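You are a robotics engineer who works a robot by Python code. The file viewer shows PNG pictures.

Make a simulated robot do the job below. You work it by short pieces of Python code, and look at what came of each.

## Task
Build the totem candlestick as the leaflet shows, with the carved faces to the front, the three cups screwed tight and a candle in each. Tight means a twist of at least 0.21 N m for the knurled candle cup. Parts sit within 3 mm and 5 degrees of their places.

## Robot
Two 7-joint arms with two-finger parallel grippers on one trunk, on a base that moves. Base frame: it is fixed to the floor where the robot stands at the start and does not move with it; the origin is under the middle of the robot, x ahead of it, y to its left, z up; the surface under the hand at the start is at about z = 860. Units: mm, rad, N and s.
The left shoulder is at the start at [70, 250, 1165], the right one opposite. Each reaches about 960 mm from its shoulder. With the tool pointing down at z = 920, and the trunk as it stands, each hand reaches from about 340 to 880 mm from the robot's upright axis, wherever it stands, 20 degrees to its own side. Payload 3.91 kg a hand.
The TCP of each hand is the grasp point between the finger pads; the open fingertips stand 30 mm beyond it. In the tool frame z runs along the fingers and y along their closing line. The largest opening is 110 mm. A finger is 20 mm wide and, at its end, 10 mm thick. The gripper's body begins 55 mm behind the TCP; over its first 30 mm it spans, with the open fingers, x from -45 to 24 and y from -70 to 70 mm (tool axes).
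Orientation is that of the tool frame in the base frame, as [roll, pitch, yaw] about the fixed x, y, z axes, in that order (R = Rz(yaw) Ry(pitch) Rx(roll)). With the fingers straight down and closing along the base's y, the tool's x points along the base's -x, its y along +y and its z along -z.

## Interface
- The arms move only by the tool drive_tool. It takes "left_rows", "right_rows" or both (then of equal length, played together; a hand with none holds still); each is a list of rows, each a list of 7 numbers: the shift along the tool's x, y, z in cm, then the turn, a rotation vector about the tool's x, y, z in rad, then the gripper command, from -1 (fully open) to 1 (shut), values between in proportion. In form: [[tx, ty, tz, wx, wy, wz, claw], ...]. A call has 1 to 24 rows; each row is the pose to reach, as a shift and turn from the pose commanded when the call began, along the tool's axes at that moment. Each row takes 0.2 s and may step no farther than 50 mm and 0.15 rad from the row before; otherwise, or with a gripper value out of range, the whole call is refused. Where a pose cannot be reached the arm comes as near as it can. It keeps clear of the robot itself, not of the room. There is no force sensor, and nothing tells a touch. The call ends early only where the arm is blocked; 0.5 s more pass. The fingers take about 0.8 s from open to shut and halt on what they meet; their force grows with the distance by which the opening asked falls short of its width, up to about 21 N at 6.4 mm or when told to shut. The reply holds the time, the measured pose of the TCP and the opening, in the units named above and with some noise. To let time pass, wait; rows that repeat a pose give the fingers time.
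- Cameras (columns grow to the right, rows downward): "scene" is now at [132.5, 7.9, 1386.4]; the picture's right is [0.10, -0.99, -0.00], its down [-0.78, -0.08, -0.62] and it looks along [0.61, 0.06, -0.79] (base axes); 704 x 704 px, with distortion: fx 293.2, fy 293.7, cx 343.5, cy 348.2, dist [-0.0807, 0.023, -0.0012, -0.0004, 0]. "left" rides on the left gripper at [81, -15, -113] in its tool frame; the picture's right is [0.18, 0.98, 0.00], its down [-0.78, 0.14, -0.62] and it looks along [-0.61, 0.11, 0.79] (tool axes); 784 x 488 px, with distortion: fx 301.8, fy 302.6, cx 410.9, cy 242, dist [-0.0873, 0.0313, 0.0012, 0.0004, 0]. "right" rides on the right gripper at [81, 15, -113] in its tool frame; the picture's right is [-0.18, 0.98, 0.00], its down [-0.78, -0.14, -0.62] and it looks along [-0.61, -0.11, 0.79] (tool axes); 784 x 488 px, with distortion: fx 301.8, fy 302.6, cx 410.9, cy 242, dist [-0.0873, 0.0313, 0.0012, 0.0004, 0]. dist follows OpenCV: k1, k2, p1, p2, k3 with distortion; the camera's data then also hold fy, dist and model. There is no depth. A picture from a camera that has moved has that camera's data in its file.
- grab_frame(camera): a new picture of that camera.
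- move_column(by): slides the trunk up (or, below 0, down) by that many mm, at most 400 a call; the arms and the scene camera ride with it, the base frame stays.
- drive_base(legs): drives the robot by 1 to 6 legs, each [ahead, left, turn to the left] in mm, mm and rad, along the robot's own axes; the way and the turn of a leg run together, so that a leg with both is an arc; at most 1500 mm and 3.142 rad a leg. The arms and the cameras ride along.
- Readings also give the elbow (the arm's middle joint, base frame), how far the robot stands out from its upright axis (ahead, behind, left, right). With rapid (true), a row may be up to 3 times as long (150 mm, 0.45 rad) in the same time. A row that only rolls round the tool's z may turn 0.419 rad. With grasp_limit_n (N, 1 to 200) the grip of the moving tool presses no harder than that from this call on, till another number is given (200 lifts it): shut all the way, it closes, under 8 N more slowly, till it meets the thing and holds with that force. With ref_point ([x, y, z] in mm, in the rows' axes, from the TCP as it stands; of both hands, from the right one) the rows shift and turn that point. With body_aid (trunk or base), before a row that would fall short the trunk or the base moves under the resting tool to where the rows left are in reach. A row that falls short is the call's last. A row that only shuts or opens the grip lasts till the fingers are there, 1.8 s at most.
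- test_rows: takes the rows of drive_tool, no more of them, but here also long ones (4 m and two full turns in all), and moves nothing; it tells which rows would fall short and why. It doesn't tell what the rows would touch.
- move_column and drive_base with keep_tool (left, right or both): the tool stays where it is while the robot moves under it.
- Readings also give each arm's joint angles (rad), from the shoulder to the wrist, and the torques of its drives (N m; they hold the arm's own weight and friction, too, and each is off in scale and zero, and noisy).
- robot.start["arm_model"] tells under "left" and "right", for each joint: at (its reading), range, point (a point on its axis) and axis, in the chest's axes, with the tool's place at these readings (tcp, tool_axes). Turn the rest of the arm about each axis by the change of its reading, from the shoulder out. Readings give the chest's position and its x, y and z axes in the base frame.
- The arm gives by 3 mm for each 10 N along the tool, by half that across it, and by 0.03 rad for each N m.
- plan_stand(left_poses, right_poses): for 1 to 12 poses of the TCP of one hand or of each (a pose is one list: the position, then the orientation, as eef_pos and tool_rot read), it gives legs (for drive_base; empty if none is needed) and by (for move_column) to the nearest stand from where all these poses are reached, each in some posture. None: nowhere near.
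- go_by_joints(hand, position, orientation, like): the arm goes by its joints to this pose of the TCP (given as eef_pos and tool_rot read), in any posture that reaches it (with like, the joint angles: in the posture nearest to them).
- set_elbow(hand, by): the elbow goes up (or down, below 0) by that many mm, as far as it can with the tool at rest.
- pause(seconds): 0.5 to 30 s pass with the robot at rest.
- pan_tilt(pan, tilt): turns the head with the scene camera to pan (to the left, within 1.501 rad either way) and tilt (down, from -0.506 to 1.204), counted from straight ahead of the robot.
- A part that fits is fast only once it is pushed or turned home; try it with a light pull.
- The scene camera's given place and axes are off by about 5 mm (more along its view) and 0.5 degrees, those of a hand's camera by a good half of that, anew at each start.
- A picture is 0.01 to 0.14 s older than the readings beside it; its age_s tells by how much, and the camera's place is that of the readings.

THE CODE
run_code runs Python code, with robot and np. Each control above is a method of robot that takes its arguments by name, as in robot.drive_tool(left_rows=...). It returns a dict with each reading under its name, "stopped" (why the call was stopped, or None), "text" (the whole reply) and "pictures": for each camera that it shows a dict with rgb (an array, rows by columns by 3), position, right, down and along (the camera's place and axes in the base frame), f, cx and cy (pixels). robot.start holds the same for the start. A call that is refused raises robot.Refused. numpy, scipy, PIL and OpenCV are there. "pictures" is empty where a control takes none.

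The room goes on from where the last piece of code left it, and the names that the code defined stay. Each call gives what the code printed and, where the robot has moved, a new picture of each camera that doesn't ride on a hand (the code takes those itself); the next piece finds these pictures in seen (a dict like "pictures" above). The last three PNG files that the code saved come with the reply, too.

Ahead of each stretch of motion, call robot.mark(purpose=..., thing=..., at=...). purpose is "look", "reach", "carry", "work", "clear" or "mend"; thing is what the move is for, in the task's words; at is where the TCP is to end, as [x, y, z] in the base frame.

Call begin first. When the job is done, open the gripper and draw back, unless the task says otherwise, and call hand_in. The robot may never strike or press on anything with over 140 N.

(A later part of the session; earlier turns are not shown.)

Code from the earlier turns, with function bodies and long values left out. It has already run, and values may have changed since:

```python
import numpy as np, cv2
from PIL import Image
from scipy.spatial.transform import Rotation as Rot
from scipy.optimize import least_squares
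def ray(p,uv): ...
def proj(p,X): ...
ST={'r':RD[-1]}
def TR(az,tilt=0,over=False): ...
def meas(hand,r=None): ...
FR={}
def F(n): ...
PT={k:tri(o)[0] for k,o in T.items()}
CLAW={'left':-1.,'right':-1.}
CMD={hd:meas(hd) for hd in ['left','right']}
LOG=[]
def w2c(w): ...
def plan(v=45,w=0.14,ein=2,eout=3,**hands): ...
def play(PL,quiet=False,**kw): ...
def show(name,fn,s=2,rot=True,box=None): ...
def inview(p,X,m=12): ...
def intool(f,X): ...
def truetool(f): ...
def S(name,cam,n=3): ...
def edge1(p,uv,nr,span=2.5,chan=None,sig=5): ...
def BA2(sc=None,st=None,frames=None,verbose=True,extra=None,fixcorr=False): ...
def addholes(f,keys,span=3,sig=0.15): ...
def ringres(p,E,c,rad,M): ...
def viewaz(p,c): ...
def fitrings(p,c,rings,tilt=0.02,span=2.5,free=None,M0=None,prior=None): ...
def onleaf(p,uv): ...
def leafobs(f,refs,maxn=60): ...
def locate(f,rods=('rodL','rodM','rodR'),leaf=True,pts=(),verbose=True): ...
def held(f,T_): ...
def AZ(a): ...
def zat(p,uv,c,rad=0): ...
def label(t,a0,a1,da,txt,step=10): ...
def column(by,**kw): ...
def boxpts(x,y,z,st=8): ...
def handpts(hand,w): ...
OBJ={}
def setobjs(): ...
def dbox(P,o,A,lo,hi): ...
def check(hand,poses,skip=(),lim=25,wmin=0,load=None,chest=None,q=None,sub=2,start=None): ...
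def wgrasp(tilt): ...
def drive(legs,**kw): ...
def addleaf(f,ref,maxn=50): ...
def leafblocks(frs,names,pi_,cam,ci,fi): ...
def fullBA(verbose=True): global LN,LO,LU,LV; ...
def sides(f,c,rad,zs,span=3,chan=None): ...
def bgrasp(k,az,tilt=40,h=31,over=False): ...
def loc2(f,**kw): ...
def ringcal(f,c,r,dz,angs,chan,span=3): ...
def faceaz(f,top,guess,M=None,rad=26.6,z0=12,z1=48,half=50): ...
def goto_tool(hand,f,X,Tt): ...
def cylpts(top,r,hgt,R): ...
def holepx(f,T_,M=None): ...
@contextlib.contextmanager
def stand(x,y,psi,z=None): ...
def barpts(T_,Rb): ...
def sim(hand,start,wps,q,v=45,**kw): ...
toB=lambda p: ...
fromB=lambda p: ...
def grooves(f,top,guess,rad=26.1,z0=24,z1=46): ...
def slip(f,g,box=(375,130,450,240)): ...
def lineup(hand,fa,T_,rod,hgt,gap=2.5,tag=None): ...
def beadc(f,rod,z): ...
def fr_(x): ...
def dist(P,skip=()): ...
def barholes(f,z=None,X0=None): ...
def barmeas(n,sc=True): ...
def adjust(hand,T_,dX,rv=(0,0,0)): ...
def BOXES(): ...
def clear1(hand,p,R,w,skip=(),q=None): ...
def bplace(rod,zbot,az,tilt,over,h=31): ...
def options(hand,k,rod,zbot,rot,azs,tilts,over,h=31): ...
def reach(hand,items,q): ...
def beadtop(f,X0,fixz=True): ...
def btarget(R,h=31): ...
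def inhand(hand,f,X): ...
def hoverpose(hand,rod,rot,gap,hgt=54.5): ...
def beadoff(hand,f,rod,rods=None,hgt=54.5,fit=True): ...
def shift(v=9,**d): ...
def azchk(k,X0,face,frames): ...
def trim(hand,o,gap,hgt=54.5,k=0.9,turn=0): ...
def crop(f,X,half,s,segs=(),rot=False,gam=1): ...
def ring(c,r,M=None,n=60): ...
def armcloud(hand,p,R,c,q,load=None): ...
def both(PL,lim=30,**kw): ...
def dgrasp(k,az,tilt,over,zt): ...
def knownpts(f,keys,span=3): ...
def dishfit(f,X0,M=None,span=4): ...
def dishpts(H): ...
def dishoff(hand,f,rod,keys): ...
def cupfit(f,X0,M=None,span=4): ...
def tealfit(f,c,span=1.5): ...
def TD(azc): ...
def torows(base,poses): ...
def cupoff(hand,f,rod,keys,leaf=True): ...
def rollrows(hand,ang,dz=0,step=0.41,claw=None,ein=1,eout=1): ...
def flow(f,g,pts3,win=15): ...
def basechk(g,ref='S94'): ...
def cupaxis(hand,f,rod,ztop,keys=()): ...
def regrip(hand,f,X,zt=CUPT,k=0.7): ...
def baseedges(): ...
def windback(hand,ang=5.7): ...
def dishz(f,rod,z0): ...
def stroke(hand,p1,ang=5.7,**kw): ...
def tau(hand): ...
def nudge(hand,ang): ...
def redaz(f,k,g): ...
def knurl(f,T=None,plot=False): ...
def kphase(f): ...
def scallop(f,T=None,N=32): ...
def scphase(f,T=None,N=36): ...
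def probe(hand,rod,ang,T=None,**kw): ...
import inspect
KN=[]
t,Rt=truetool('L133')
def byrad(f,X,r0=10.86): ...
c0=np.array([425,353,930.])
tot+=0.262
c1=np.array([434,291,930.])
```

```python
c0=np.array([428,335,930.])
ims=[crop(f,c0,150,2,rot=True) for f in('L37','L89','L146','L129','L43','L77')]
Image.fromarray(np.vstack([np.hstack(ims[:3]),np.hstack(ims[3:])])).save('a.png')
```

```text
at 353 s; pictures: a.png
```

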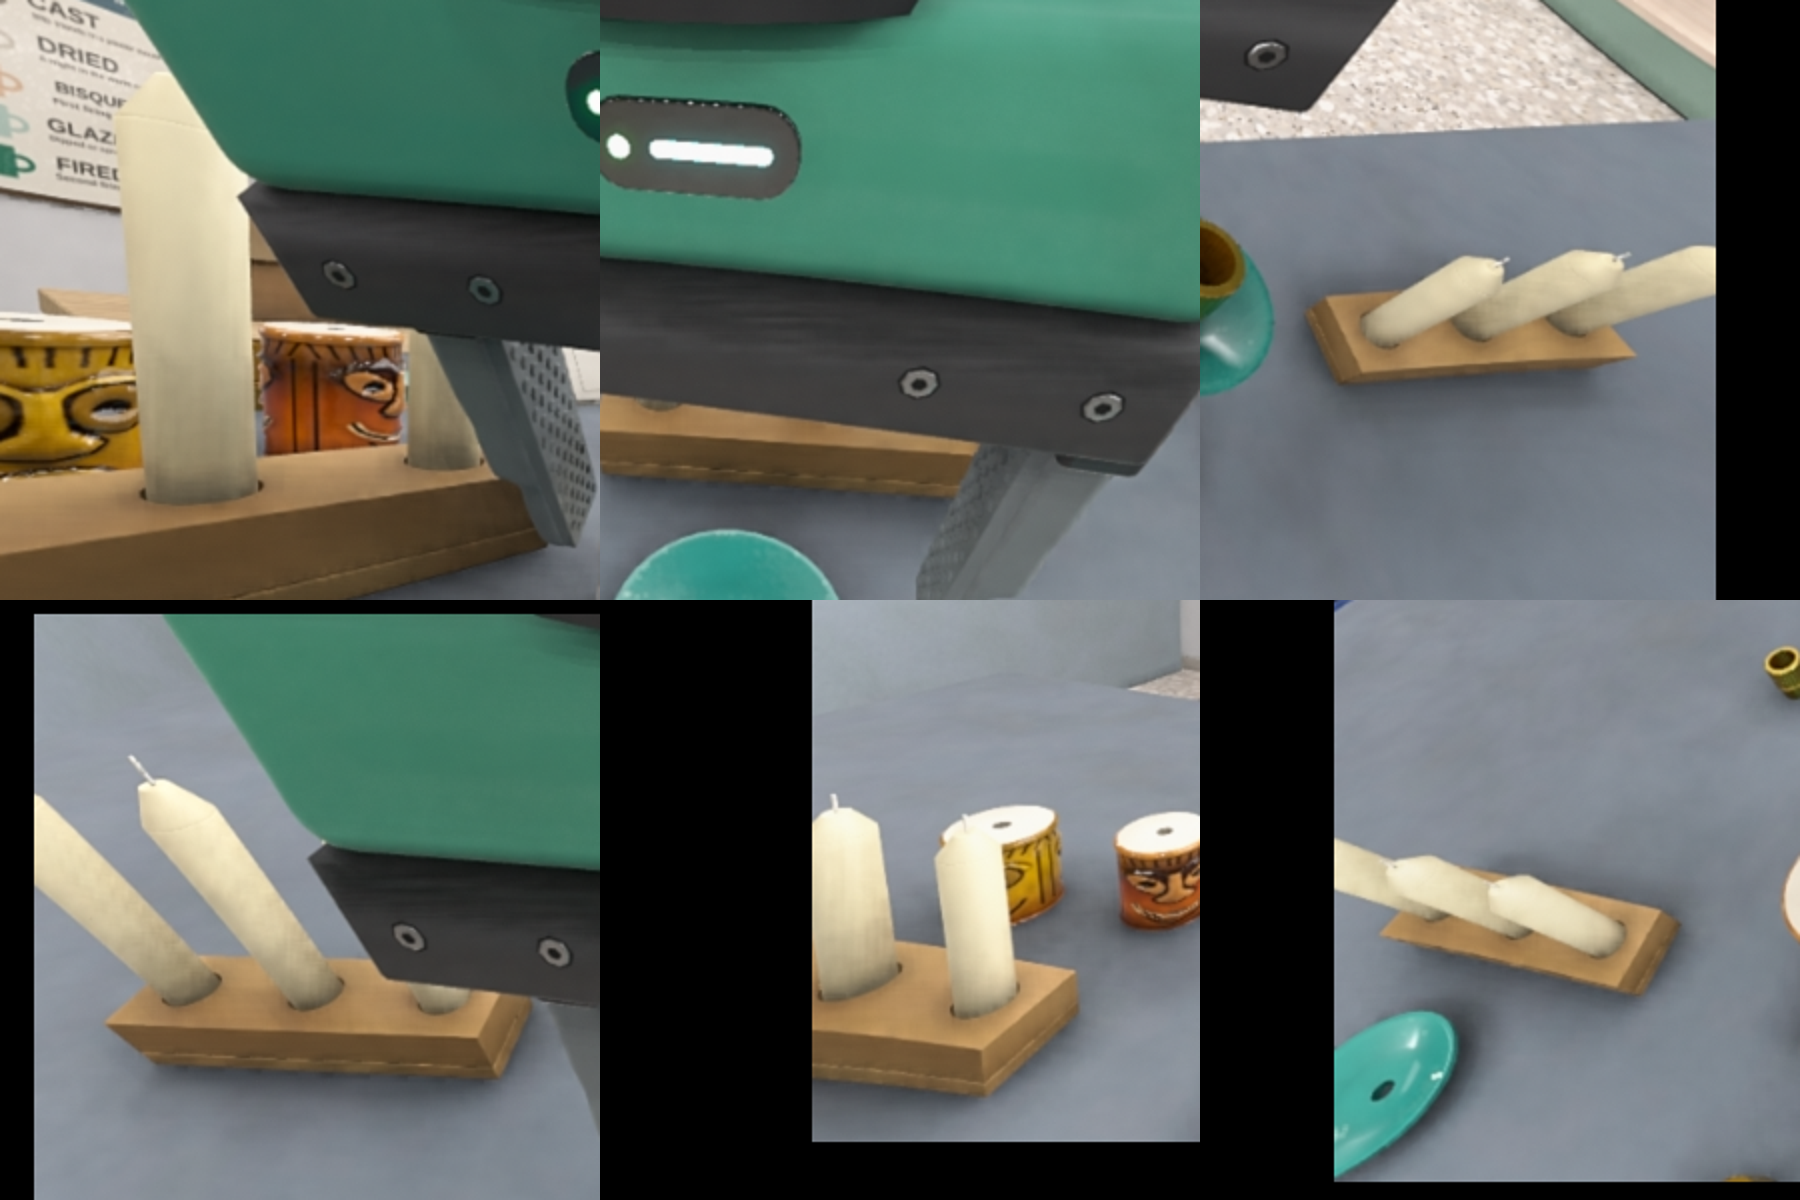

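```python
def cyl_edges(f,A,ax,rad,ss,span=3,chan=(-0.6,-0.4,0.0)):
    "outline points of a cylinder (point A, axis ax) at distances ss along it; returns rays"
    p=F(f); o=np.array(p['position']); d=(A-o)-ax*((A-o)@ax); D=np.linalg.norm(d); d/=D; l=np.cross(ax,d); s=rad/D; out=[]
    for sg in(1,-1):
        n=-d*s+sg*l*np.sqrt(1-s*s); X=A+np.outer(ss,ax)+n*rad
        uv=np.atleast_2d(proj(p,X)); tg=np.atleast_2d(proj(p,X+ax*0.1))-uv; nr=np.c_[tg[:,1],-tg[:,0]]; nr/=np.linalg.norm(nr,axis=1)[:,None]
        nr*=np.sign((nr*(np.atleast_2d(proj(p,X+n*0.1))-uv)).sum(1))[:,None]
        t,g,k=edge1(p,uv,nr,span,chan); k&=g>12
        out.append((sg,uv[k]+nr[k]*t[k,None],np.array(ss)[k],g[k]))
    return p,out
def cyl_res(p,sg,uv,A,ax,rad):
    d=ray(p,uv); n=np.cross(ax,d); n/=np.linalg.norm(n,axis=1)[:,None]; o=np.array(p['position'])
    return (-(n@(A-o))*sg-rad)
def fitcandle(frames,c0,z0=925,ss=np.arange(-25,36,2.5),span=4,verbose=True,rad=None):
    x=np.r_[c0[:2],0,0,10.2 if rad is None else rad]
    un=lambda x:(np.r_[x[:2],z0],np.r_[x[2:4],1]/np.linalg.norm(np.r_[x[2:4],1]),x[4] if rad is None else rad)
    for it in range(3):
        E=[(f,)+cyl_edges(f,*un(x),ss,span=span if it==0 else 2) for f in frames]
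        def res(x): return np.concatenate([cyl_res(p,sg,uv,*un(x))/(np.linalg.norm(np.array(p['position'])-un(x)[0])/300) for f,p,out in E for sg,uv,s,g in out if len(uv)]+[x[2:4]/0.05,[(x[4]-10.2)/5]])
        x=least_squares(res,x,loss='cauchy',f_scale=0.4).x
    if verbose:
        print('xy',x[:2].round(2),'lean deg',np.degrees(x[2:4]).round(2),'r',un(x)[2].round(2) if rad is None else rad,{f:[(len(uv),round(float(np.median(cyl_res(p,sg,uv,*un(x)))),2)) if len(uv) else None for sg,uv,s,g in out] for f,p,out in E})
    return un(x)
CA={}
CA[1]=fitcandle(['L43','L146','L77','S146','L145','S129','S57'],np.array([433,292.5]))
CA[2]=fitcandle(['L37','L129','L146','L43','S146','L130'],np.array([425,354]))
CA[3]=fitcandle(['L129','S146','S57','L146','S3','S17'],np.array([417,415.5]))
def csegs(A,ax,r):
    return [ring(A+ax*(z-A[2]),r,n=30) for z in(886,966)]+[np.array([A+ax*(z-A[2]) for z in(978,988)])]
sg=sum([csegs(*CA[k]) for k in CA],[])
Image.fromarray(np.hstack([crop('L129',np.array([425,354,930.]),100,5,segs=sg,rot=True),crop('L43',np.array([430,310,930.]),100,5,segs=sg,rot=True)])).save('a.png')
Image.fromarray(crop('L37',np.array([425,354,915.]),170,4,segs=sg,rot=True)).save('b.png')
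```

```text
xy [431.93 295.68] lean deg [-0.06  0.06] r 10.38 {'L43': [(17, 0.33), (25, -0.1)], 'L146': [(25, 0.1), (13, -0.06)], 'L77': [(25, -0.3), (24, 0.14)], 'S146': [(24, -0.43), (25, 0.2)], 'L145': [(25, 0.03), (21, -0.06)], 'S129': [(5, -0.92), (6, 0.41)], 'S57': [(4, 1.35), (6, -1.74)]}
xy [423.89 355.59] lean deg [-0.01  0.03] r 10.48 {'L37': [(10, -0.03), (21, 0.01)], 'L129': [(20, -0.1), (25, 0.07)], 'L146': [(16, -0.04), (14, -0.14)], 'L43': [None, (24, 0.21)], 'S146': [(25, -0.85), (22, 0.69)], 'L130': [(18, 0.42), (23, -0.51)]}
xy [416.29 414.51] lean deg [ 0.06 -0.25] r 10.38 {'L129': [(14, 0.29), (24, -0.15)], 'S146': [(23, -0.33), (22, 0.39)], 'S57': [(21, -0.33), (21, 0.24)], 'L146': [(12, 0.04), (17, 0.03)], 'S3': [(25, -0.11), (24, 0.11)], 'S17': [(25, -0.05), (23, 0.07)]}
at 353 s; pictures: a.png, b.png
```

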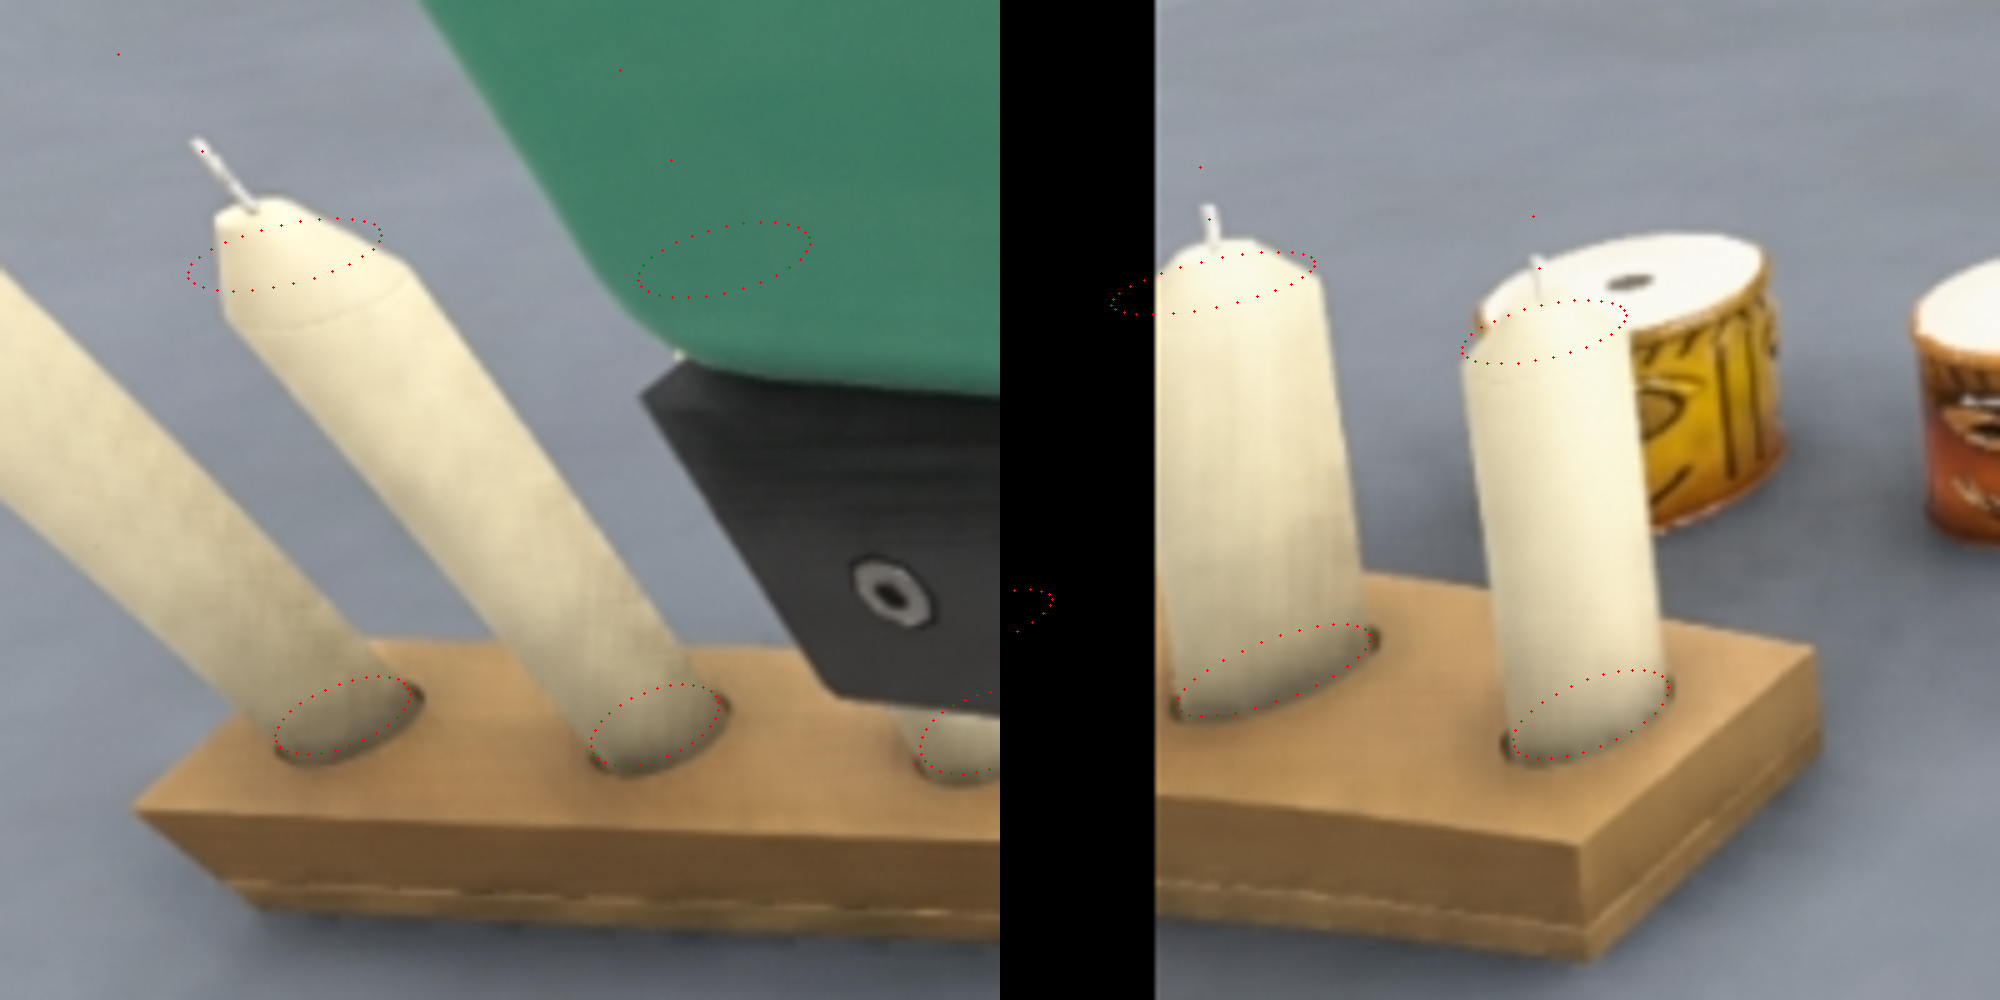

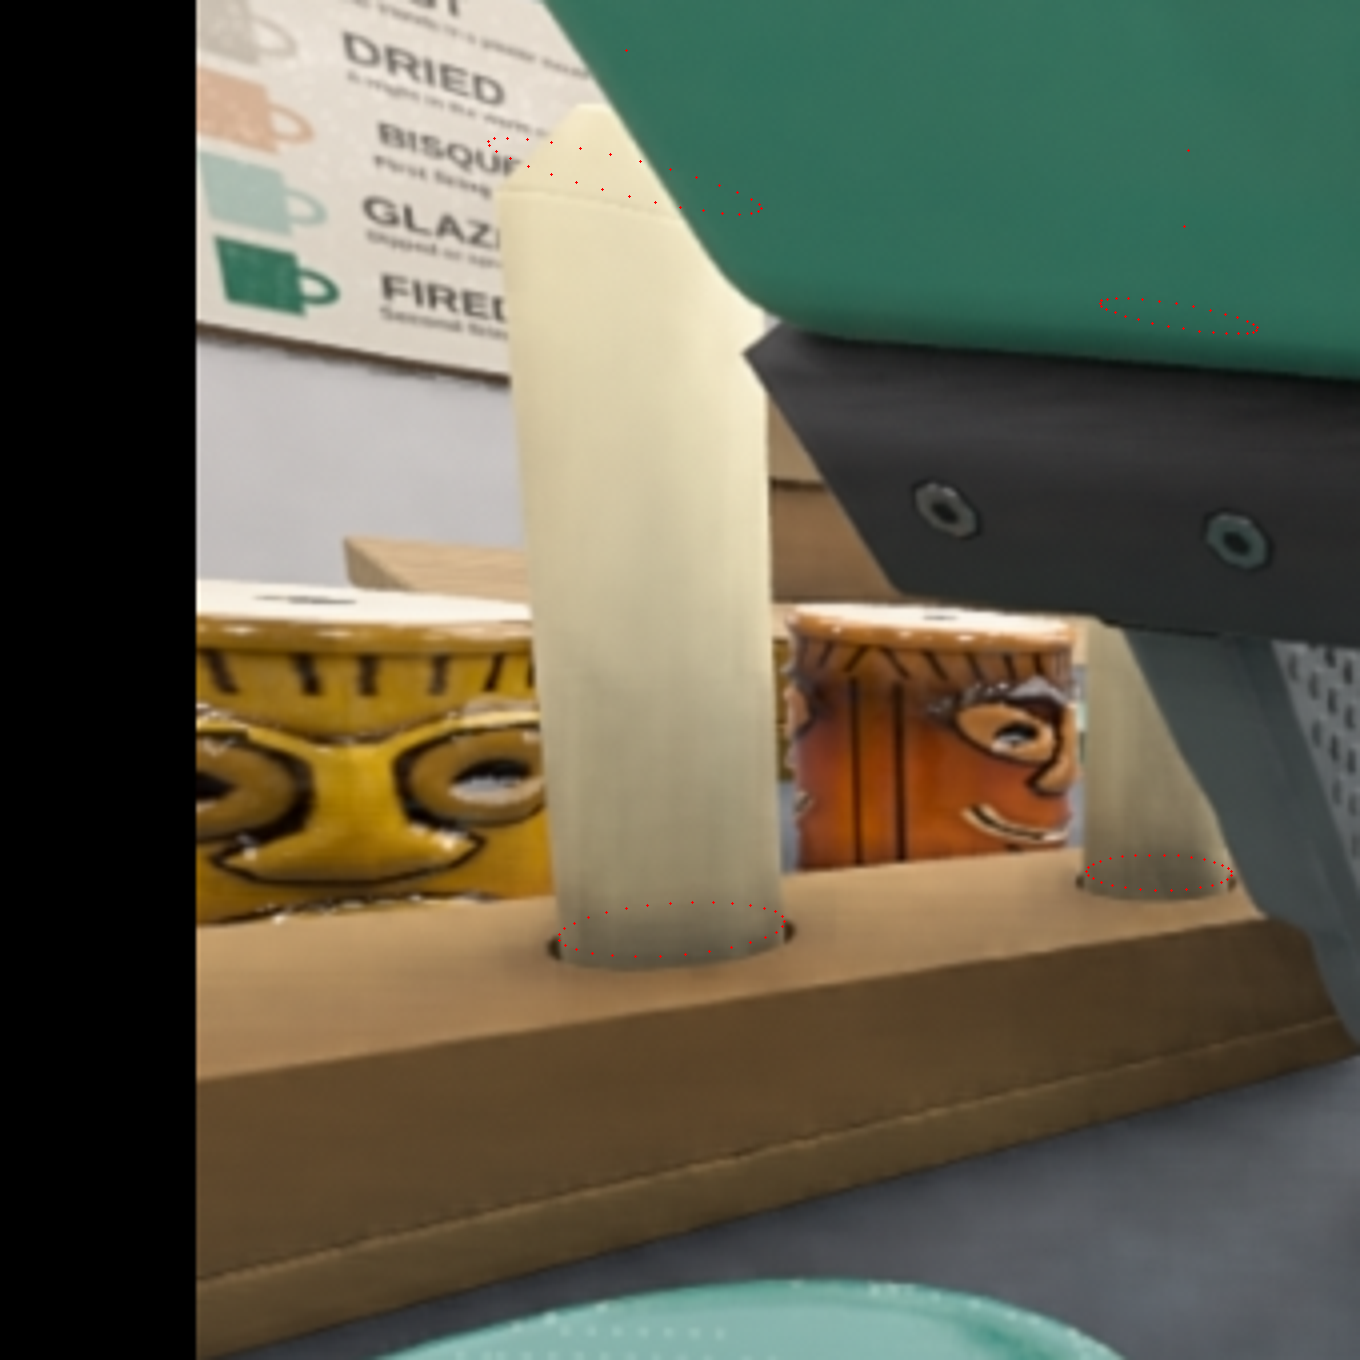

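```python
CXY={1:np.array([431.9,295.7]),2:np.array([423.9,355.5]),3:np.array([416.0,415.0])}
ZCB=865.3; CLEN=105; CR=10.45; ZG=950.
for k in CXY: OBJ[f'candle{k}']=(CXY[k],10.5,859.,980.)
OBJ['cup3M']=(PT['rodM top'][:2].copy(),14.5,1071,1108.4)
p0,R0=CMD['left']; print(p0,np.degrees(np.arctan2(-R0[1,0],-R0[0,0])))
BL=np.array([-1.0,-1.8,-0.5]); AZC=225
pg=np.r_[CXY[1],ZG]-BL
old=CLAW['left']; CLAW['left']=w2c(46)
PL=plan(v=44,w=0.14,ein=2,eout=3,left=[(p0+[0,0,48],R0,w2c(46),25),(np.r_[pg[:2]+[8,-45],1135],TR(AZC),w2c(44),110),(pg+[0,0,85],TR(AZC),w2c(44),30),(pg,TR(AZC),w2c(40))])
for p,R,c in PL['left']: print(p.round(1),round(np.degrees(np.arctan2(-R[1,0],-R[0,0])),1))
both(PL,lim=45); CLAW['left']=old
load=cylpts(np.array([0,0,-20.]),10.5,105,TR(AZC))
for rod,zc in(('rodR',1053.4),('rodL',1053.8),('rodM',1108.3)):
    ps=[(np.r_[PT[rod+' top'][:2],zc+84.7+h],TR(AZC),w2c(40)) for h in(45,10,-20)]
    check('left',ps,start=ps[0],lim=40); 
    print(rod,robot.test_rows(left_rows=torows(CMD['left'],ps))['text'])
```

```text
[ 496.79   11.3  1120.69] 173.4241099993019
[ 496.8   11.3 1134.9] 173.4
[ 495.4   17.1 1161.9] 174.7
[ 487.    53.4 1162.8] -177.6
[ 478.6   89.8 1157.7] -169.8
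[ 470.2  126.2 1152.6] -162.0
[ 461.7  162.7 1147.4] -154.2
[ 453.   200.6 1139. ] -146.4
[ 444.4  239.1 1122.9] -139.3
[ 437.9  269.9 1094.6] -135.2
[ 434.6  288.  1056.1] -135.0
[ 433.   297.2 1014.6] -135.0
[432.9 297.5 982.5] -135.0
[432.9 297.5 961.2] -135.0
[432.9 297.5 950.5] -135.0
left ik err 0.0 q [ 1.25  1.27 -1.62  1.95  1.34 -1.28 -1.85] elbow [ 115.  452. 1251.] | finger-cup3M 6@0, finger-candle1 9@13, finger-dish3M 13@0, finger-candle2 15@11, finger-rodM 22@0, body-candle1 26@13, body-candle2 26@13, finger-yellow3 29@0, finger-rack 34@13
arms apart 263 @ 0 | 14 every row is in reach
left ik err 0.0 q [ 1.56  0.38 -1.53  1.94  1.58 -1.61 -1.02] elbow [ 408.  266. 1294.] | finger-dish3M 33@2, finger-cup2R 35@2
rodR every row is in reach
left ik err 0.0 q [ 1.53  0.9  -1.48  2.1   1.57 -1.63 -1.36] elbow [ 262.  406. 1287.] | finger-dish3M 33@2, finger-cup2L 35@2
rodL every row is in reach
left ik err 0.0 q [ 1.65  0.64 -1.48  2.04  1.69 -1.66 -1.16] elbow [ 343.  344. 1326.] | finger-cup3M 35@2
rodM every row is in reach
at 353 s; pictures: scene
```

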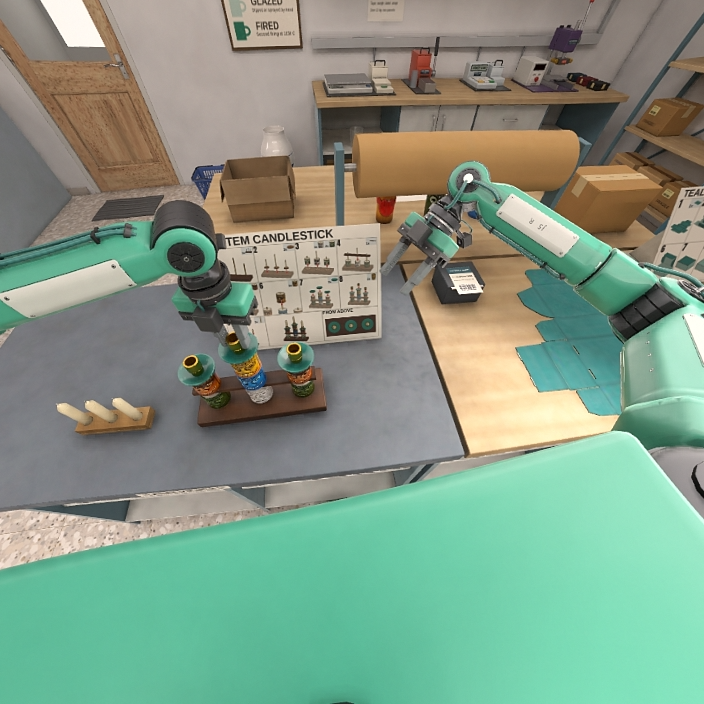

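```python
robot.mark(purpose='clear',thing='knurled candle cup',at=[496,9,1121])
play({'left':[(p0,R0,w2c(46))]},quiet=True); print(ST['r']['left_gripper_width'],ST['r']['left_joint torques'])
if ST['r']['left_gripper_width']>40:
    robot.mark(purpose='reach',thing='candle',at=[432,296,950])
    play(PL)
    S('L147','left'); S('S147','scene'); S('R147','right'); locate('L147',rods=())
    print(intool('L147',np.r_[CXY[1],970.3]))
    show('L147','a.png',2)
```

```text
45.7 [20.67, -0.2, 8.45, -1.22, -0.07, 0.01, -0.07]
t 357.3 left [431.3 296.4 950. ] err [-1.6 -1.1 -0.5] [ 0.18 -0.47  0.49] w 40.8 q [1.211, 1.274, -1.58, 1.974, 1.321, -1.285, -1.824] elb [108.4, 452.5, 1249.8] chest [53.9, -200.1, 1296.8]
["left joints allow a turn about the tool's z of: [1.047, -4.887]"]
L147 leaf 8 0.09 {} vs tcp [-0.02  0.03 -0.  ] [-0.04 -0.83 -0.43] sd [0.43 0.64 0.48]
[  0.76   0.45 -20.68]
at 357 s; pictures: scene, a.png
```

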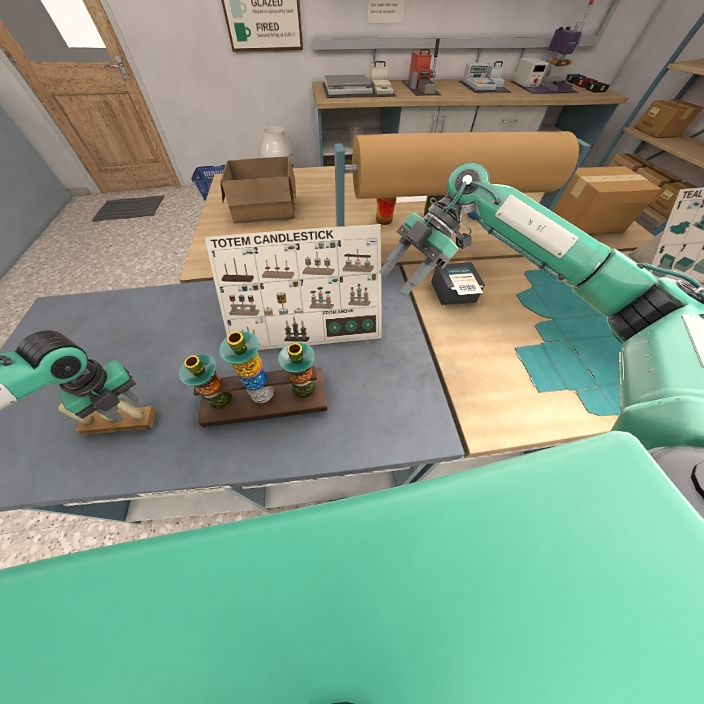

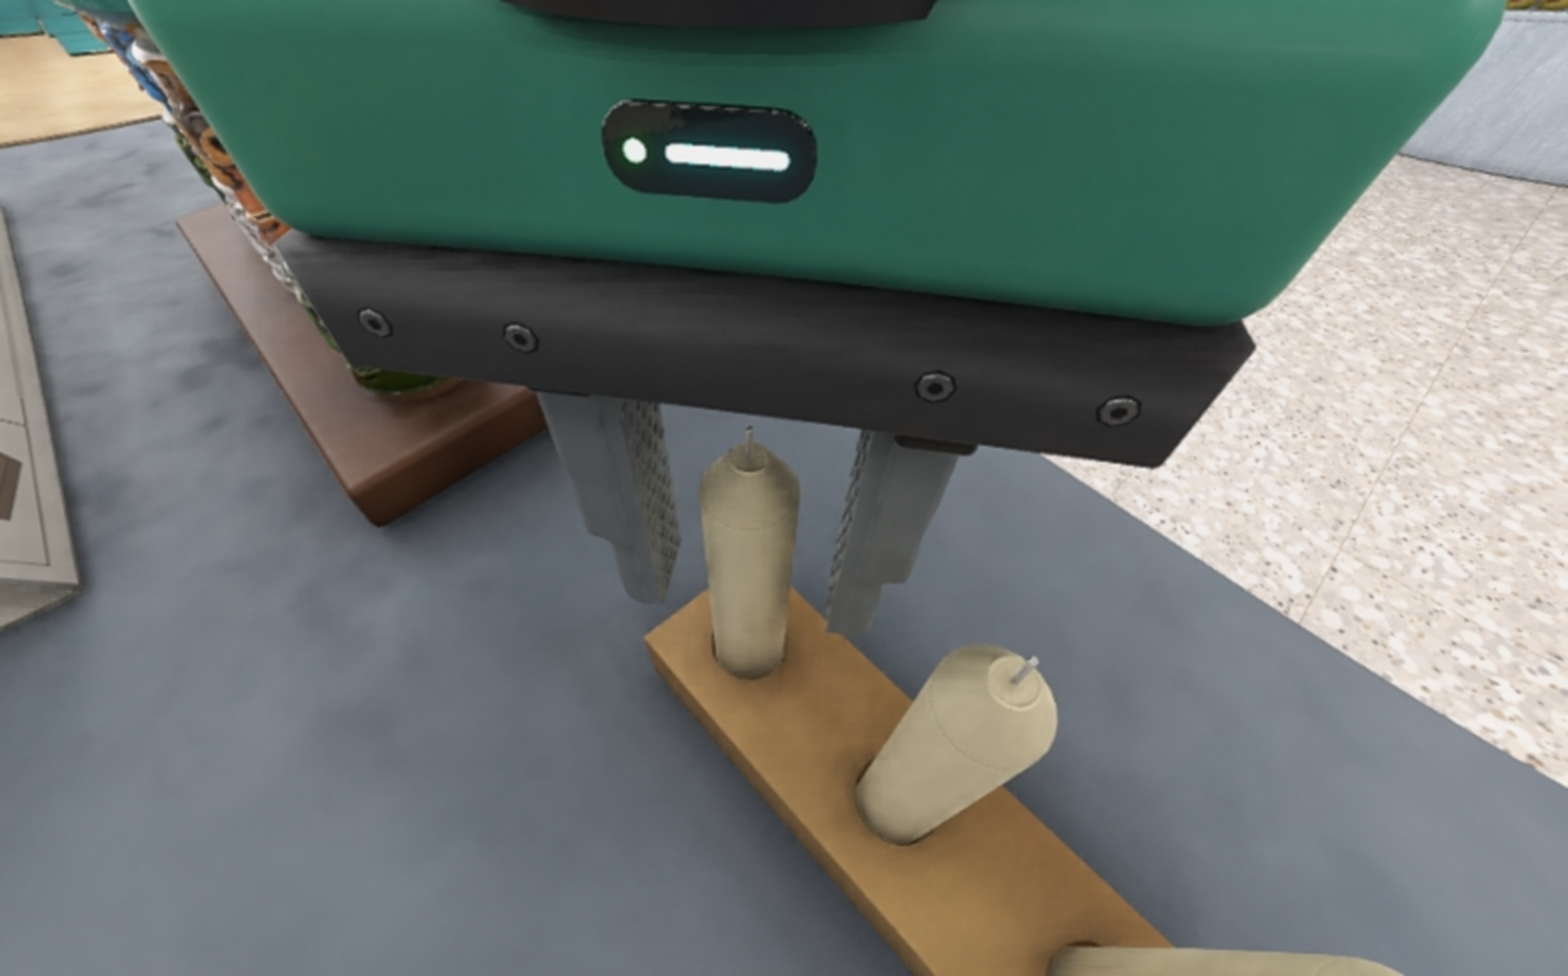

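```python
f='L147'; p=F(f)
def candlelat(f,A,ax,ss,span=4,r=CR):
    p,out=cyl_edges(f,A,ax,r,ss,span=span,chan=(-0.7,-0.3,0.6)); res=[]
    for sg,uv,s,g in out: res.append((s,cyl_res(p,sg,uv,A,ax,r)))
    return res
A=np.r_[CXY[1],925.]; up=np.array([0,0,1.])
for s,e in candlelat(f,A,up,np.arange(-35,34,4.)): print(dict(zip(s.tolist(),e.round(2).tolist())))
def cmodel(A,ax,zb):
    P=lambda z:A+ax*(z-A[2])/ax[2]
    return [ring(P(zb+105),4.2,n=24),ring(P(zb+96),CR,n=48),ring(P(884.3),CR,n=48),np.array([P(zb+105),P(zb+114)])]
sg=cmodel(A,up,ZCB)+cmodel(np.r_[CXY[2],925.],up,ZCB)
Image.fromarray(np.hstack([crop(f,A,75,6,segs=sg,rot=True,gam=1.2),crop(f,np.r_[CXY[2],935.],75,6,segs=sg,rot=True,gam=1.2)])).save('a.png')
t,Rt=truetool(f); print('lean',np.degrees(Rt[:2,2]),'cmd-true',CMD['left'][0]-t)
```

```text
Traceback (most recent call last):
  File "code207", line 7, in <module>
    for s,e in candlelat(f,A,up,np.arange(-35,34,4.)): print(dict(zip(s.tolist(),e.round(2).tolist())))
               ~~~~~~~~~^^^^^^^^^^^^^^^^^^^^^^^^^^^^^
  File "code207", line 4, in candlelat
    for sg,uv,s,g in out: res.append((s,cyl_res(p,sg,uv,A,ax,r)))
                                        ~~~~~~~^^^^^^^^^^^^^^^^
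  File "code204", line 12, in cyl_res
    d=ray(p,uv); n=np.cross(ax,d); n/=np.linalg.norm(n,axis=1)[:,None]; o=np.array(p['position'])
  File "code3", line 11, in ray
    n=cv2.undistortPointsIter(uv,K_(p),np.array(p['dist'],float),None,None,(3,50,1e-9)).reshape(-1,2)
      ~~~~~~~~~~~~~~~~~~~~~~~^^^^^^^^^^^^^^^^^^^^^^^^^^^^^^^^^^^^^^^^^^^^^^^^^^^^^^^^^^
cv2.error: OpenCV(4.12.0) /io/opencv/modules/calib3d/src/undistort.dispatch.cpp:347: error: (-215:Assertion failed) CV_IS_MAT(_src) && CV_IS_MAT(_dst) && (_src->rows == 1 || _src->cols == 1) && (_dst->rows == 1 || _dst->cols == 1) && _src->cols + _src->rows - 1 == _dst->rows + _dst->cols - 1 && (CV_MAT_TYPE(_src->type) == CV_32FC2 || CV_MAT_TYPE(_src->type) == CV_64FC2) && (CV_MAT_TYPE(_dst->type) == CV_32FC2 || CV_MAT_TYPE(_dst->type) == CV_64FC2) in function 'cvUndistortPointsInternal'
at 357 s; pictures: none, as the robot has not moved
```

```python
src=inspect.getsource(cyl_edges).replace('k&=g>12','k&=g>gmin').replace('chan=(-0.6,-0.4,0.0)):','chan=(-0.6,-0.4,0.0),gmin=12):'); exec(src)
def candlelat(f,A,ax,ss,span=4,r=CR,chan=(-0.7,-0.3,0.6),gmin=4):
    p,out=cyl_edges(f,A,ax,r,ss,span=span,chan=chan,gmin=gmin); res=[]
    for sg,uv,s,g in out: res.append((s,cyl_res(p,sg,uv,A,ax,r) if len(uv) else np.zeros(0)))
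    return res
for s,e in candlelat(f,A,up,np.arange(-35,34,4.)): print(dict(zip(s.tolist(),e.round(2).tolist())))
def cmodel(A,ax,zb):
    P=lambda z:A+ax*(z-A[2])/ax[2]
    return [ring(P(zb+105),4.2,n=24),ring(P(zb+96),CR,n=48),ring(P(884.3),CR,n=48),np.array([P(zb+105),P(zb+114)])]
sg=cmodel(A,up,ZCB)+cmodel(np.r_[CXY[2],925.],up,ZCB)
Image.fromarray(np.hstack([crop(f,A,75,6,segs=sg,rot=True,gam=1.0),crop(f,np.r_[CXY[2],935.],75,6,segs=sg,rot=True,gam=1.0)])).save('a.png')
t,Rt=truetool(f); print('lean',np.degrees(Rt[:2,2]),'cmd-true',CMD['left'][0]-t)
```

```text
{-35.0: -0.08, -3.0: -0.02, 1.0: -0.15, 5.0: -0.26, 9.0: -0.08, 13.0: -0.17, 17.0: -0.1, 21.0: -0.22, 25.0: -0.14, 29.0: -0.27, 33.0: -0.2}
{-35.0: 0.3, -31.0: 0.42, -3.0: 1.31, 1.0: 0.12, 5.0: -0.11, 9.0: 0.51, 13.0: 0.37, 17.0: 0.08, 21.0: -0.17, 25.0: -0.2, 29.0: -0.19}
lean [0.44 0.16] cmd-true [1.7  1.97 0.89]
at 357 s; pictures: a.png
```

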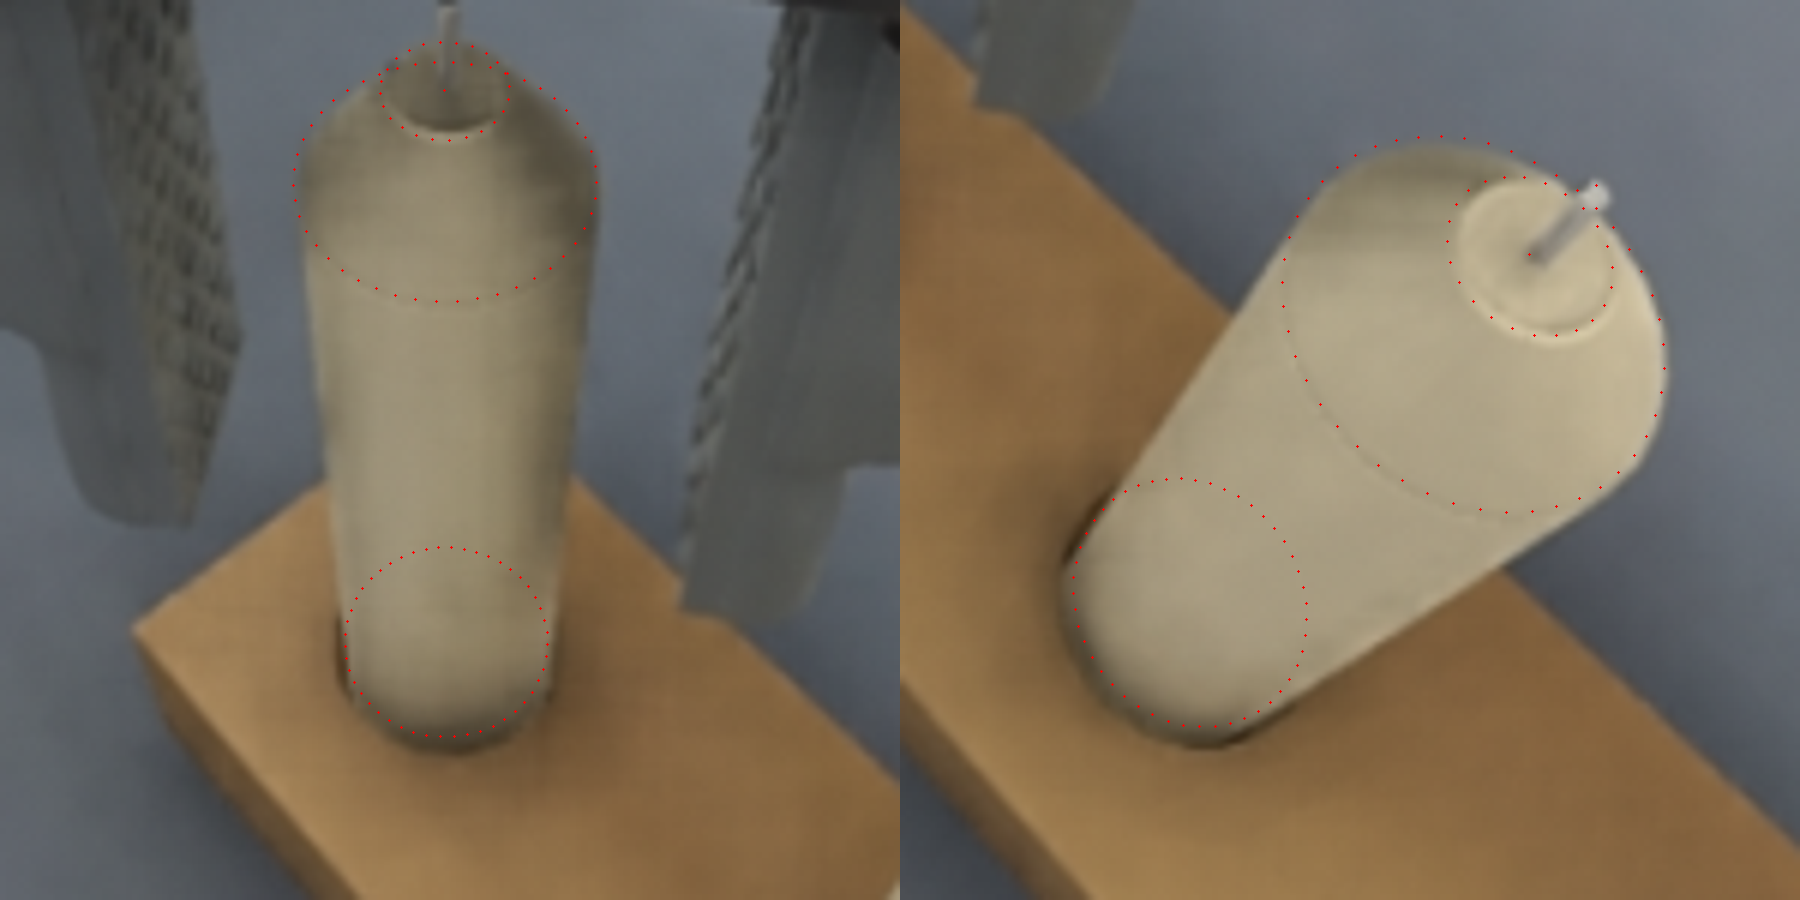

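```python
p0,R0=CMD['left']; print(intool(f,np.r_[CXY[1],935.]))
p1=p0+R0@np.array([0.7,0.4,0])
robot.mark(purpose='reach',thing='candle',at=[432,296,950])
play({'left':[(p1,R0,w2c(28)),(p1,R0,1.0)]},grasp_limit_n=15)
S('L148','left'); f='L148'; locate(f,rods=())
for s,e in candlelat(f,A,up,np.arange(-35,34,4.)): print(dict(zip(s.tolist(),e.round(2).tolist())))
print(intool(f,np.r_[CXY[1],970.3]),intool(f,np.r_[CXY[1],ZCB]))
Image.fromarray(np.hstack([crop(f,A,75,6,segs=sg,rot=True,gam=1.0),crop(f,np.r_[CXY[2],935.],75,6,segs=sg,rot=True,gam=1.0)])).save('a.png')
```

```text
[ 0.5   0.33 14.62]
t 358.7 left [431.3 297.5 950.5] err [-2.38 -0.21  0.  ] [ 0.1  -0.23  0.66] w 20.4 q [1.211, 1.272, -1.578, 1.969, 1.326, -1.288, -1.827] elb [110.8, 451.4, 1250.0] chest [53.8, -200.0, 1296.8]
["left joints allow a turn about the tool's z of: [1.047, -4.887]"]
L148 leaf 7 0.12 {} vs tcp [-0.    0.   -0.02] [-0.1  -1.22 -0.14] sd [0.46 0.7  0.5 ]
{-35.0: -0.55, -15.0: 1.54, -11.0: 1.04, -7.0: 0.34, -3.0: -0.83, 1.0: -0.79, 5.0: -0.59, 9.0: -0.88, 13.0: -0.44, 17.0: -0.93, 21.0: -0.71, 25.0: -0.91, 29.0: -0.83, 33.0: -0.92}
{-35.0: 0.77, -31.0: 0.7, -27.0: 0.75, -23.0: 0.81, -19.0: 0.68, -15.0: 0.17, -11.0: 0.87, -7.0: 0.1, -3.0: 0.8, 1.0: 0.22, 5.0: 0.21, 9.0: 0.21, 13.0: 0.07, 17.0: 0.21, 21.0: 0.05, 25.0: 0.39, 29.0: 0.27, 33.0: 0.39}
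[  0.16   0.97 -19.94] [-0.25  0.8  85.06]
at 359 s; pictures: scene, a.png
```

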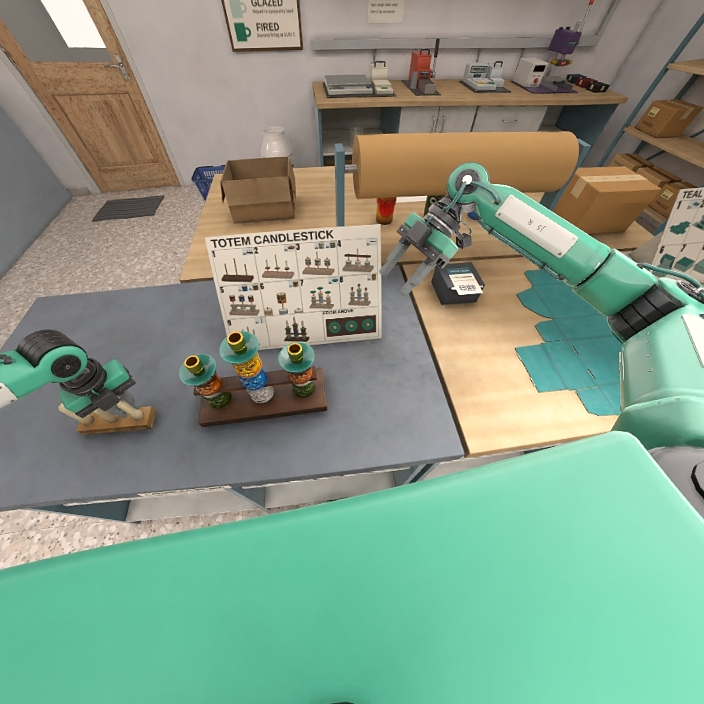

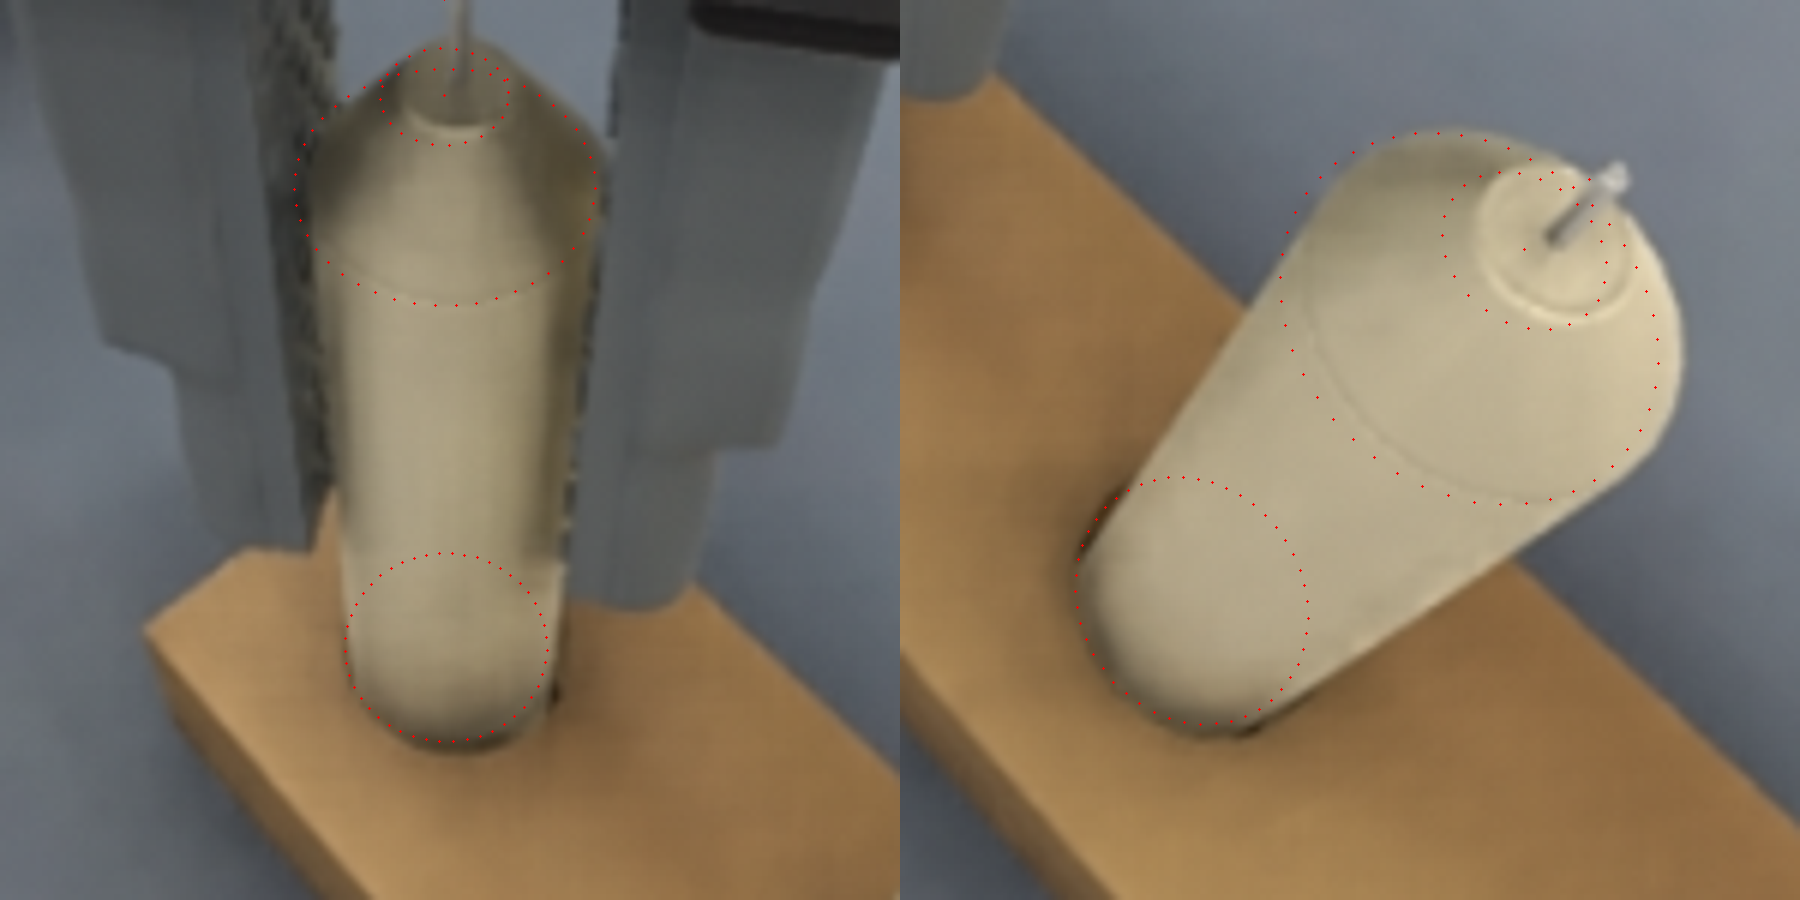

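```python
t,Rt=truetool('L148'); H=inhand('left','L148',t+Rt@np.array([0.3,0,85.]))
ZCUP={'rodR':1053.4,'rodL':1053.7,'rodM':1108.3}
load=cylpts(np.array([0,0,-29.]),10.5,114,TR(AZC))
p0,R0=CMD['left']
hp=np.r_[PT['rodR top'][:2],ZCUP['rodR']+85+10]-np.array([-0.2,-1.8,0.3]); hR=TR(AZC)
PL=plan(v=45,w=0.14,ein=3,eout=3,left=[(p0+[0,0,120],R0,None,75),(np.array([425,150,1180.]),hR,None,100),(np.array([450,-25,1192.]),hR,None,70),(hp+[-4,4,22],hR,None,25),(hp,hR)])
for p,R,c in PL['left']: print(p.round(1))
both(PL,lim=45,left=dict(load=load,skip=('candle1',)))
```

```text
[433.7 297.7 961.4]
[433.7 297.7 983.1]
[ 433.6  296.5 1015.7]
[ 432.9  285.2 1057.5]
[ 431.5  261.4 1093.7]
[ 429.6  228.4 1121.9]
[ 428.3  192.3 1146.1]
[ 428.9  153.3 1165.2]
[ 431.7  112.  1178.4]
[ 436.5   69.3 1185.4]
[ 443.1   26.4 1188.2]
[ 455.   -15.4 1188.1]
[ 477.1  -52.  1181.9]
[ 499.2  -74.1 1172.7]
[ 510.4  -85.3 1158.4]
[ 512.8  -87.7 1148.1]
left ik err 0.0 q [ 1.58  0.38 -1.47  1.93  1.62 -1.66 -1.02] elbow [ 408.  266. 1303.] | load-rack -15@0, load-cup2R 9@15, load-table 10@0, load-dish3M 18@12, load-cup3M 21@11, finger-candle2 27@0, body-candle2 29@0, load-dish2R 36@15, load-yellow3 36@12, load-rodR 37@15, load-candle2 38@0, finger-rack 38@0, load-rodM 39@11, load-cup2L 45@8
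arms apart 178 @ 15 | 16 every row is in reach
at 359 s; pictures: scene
```

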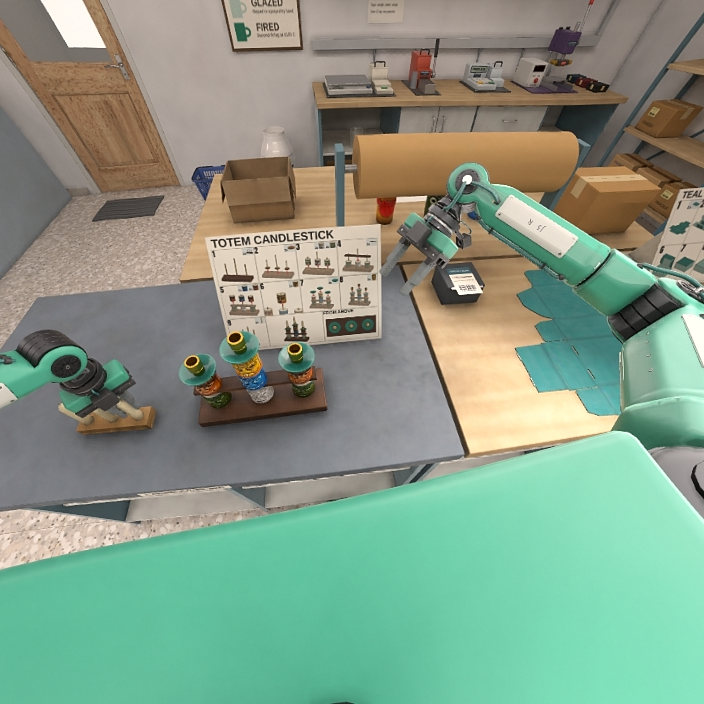

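```python
PL=plan(v=45,w=0.14,ein=3,eout=3,left=[(p0+[0,0,120],R0,None,75),(np.array([420,150,1180.]),hR,None,100),(np.array([440,-35,1196.]),hR,None,70),(hp+[-4,2,24],hR,None,25),(hp,hR)])
ok=both(PL,lim=35,left=dict(load=load,skip=('candle1',)))
if ok:
    robot.mark(purpose='carry',thing='candle',at=[512.6,-89.5,1148])
    play(PL); del OBJ['candle1']
    S('L149','left'); S('R149','right'); S('S149','scene')
    for f in('L149','R149','S149'): locate(f,rods=())
    show('L149','a.png',2)
    c=np.r_[PT['rodR top'][:2],1075]
    Image.fromarray(np.hstack([crop('R149',c,55,8,rot=True),crop('S149',c,40,11)])).save('b.png')
```

```text
left ik err 0.0 q [ 1.58  0.38 -1.48  1.93  1.62 -1.66 -1.02] elbow [ 407.  266. 1304.] | load-rack -15@0, load-cup2R 9@15, load-table 10@0, load-dish3M 25@12, finger-candle2 27@0, body-candle2 29@0, load-cup3M 32@11
arms apart 178 @ 15 | 16 every row is in reach
t 362.9 left [ 511.3  -89.1 1148.3] err [-1.48 -1.38  0.2 ] [ 0.23 -0.18  0.66] w 20.4 q [1.6, 0.384, -1.478, 1.944, 1.628, -1.656, -0.995] elb [405.8, 267.4, 1306.7] chest [53.7, -202.0, 1294.7]
["left joints allow a turn about the tool's z of: [1.92, -4.014]"]
L149 leaf 160 0.06 {} vs tcp [-0.03 -0.01 -0.1 ] [ 0.89 -0.14 -0.16] sd [0.27 0.24 0.24]
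R149 leaf 155 0.05 {} vs tcp [-0.14 -0.    0.07] [ 0.4  -1.08 -1.23] sd [0.17 0.2  0.27]
S149 leaf 32 0.04 {} vs tcp [ 0. -0.  0.] [0.04 0.06 0.01] sd [0.25 0.22 0.25]
at 363 s; pictures: scene, a.png, b.png
```

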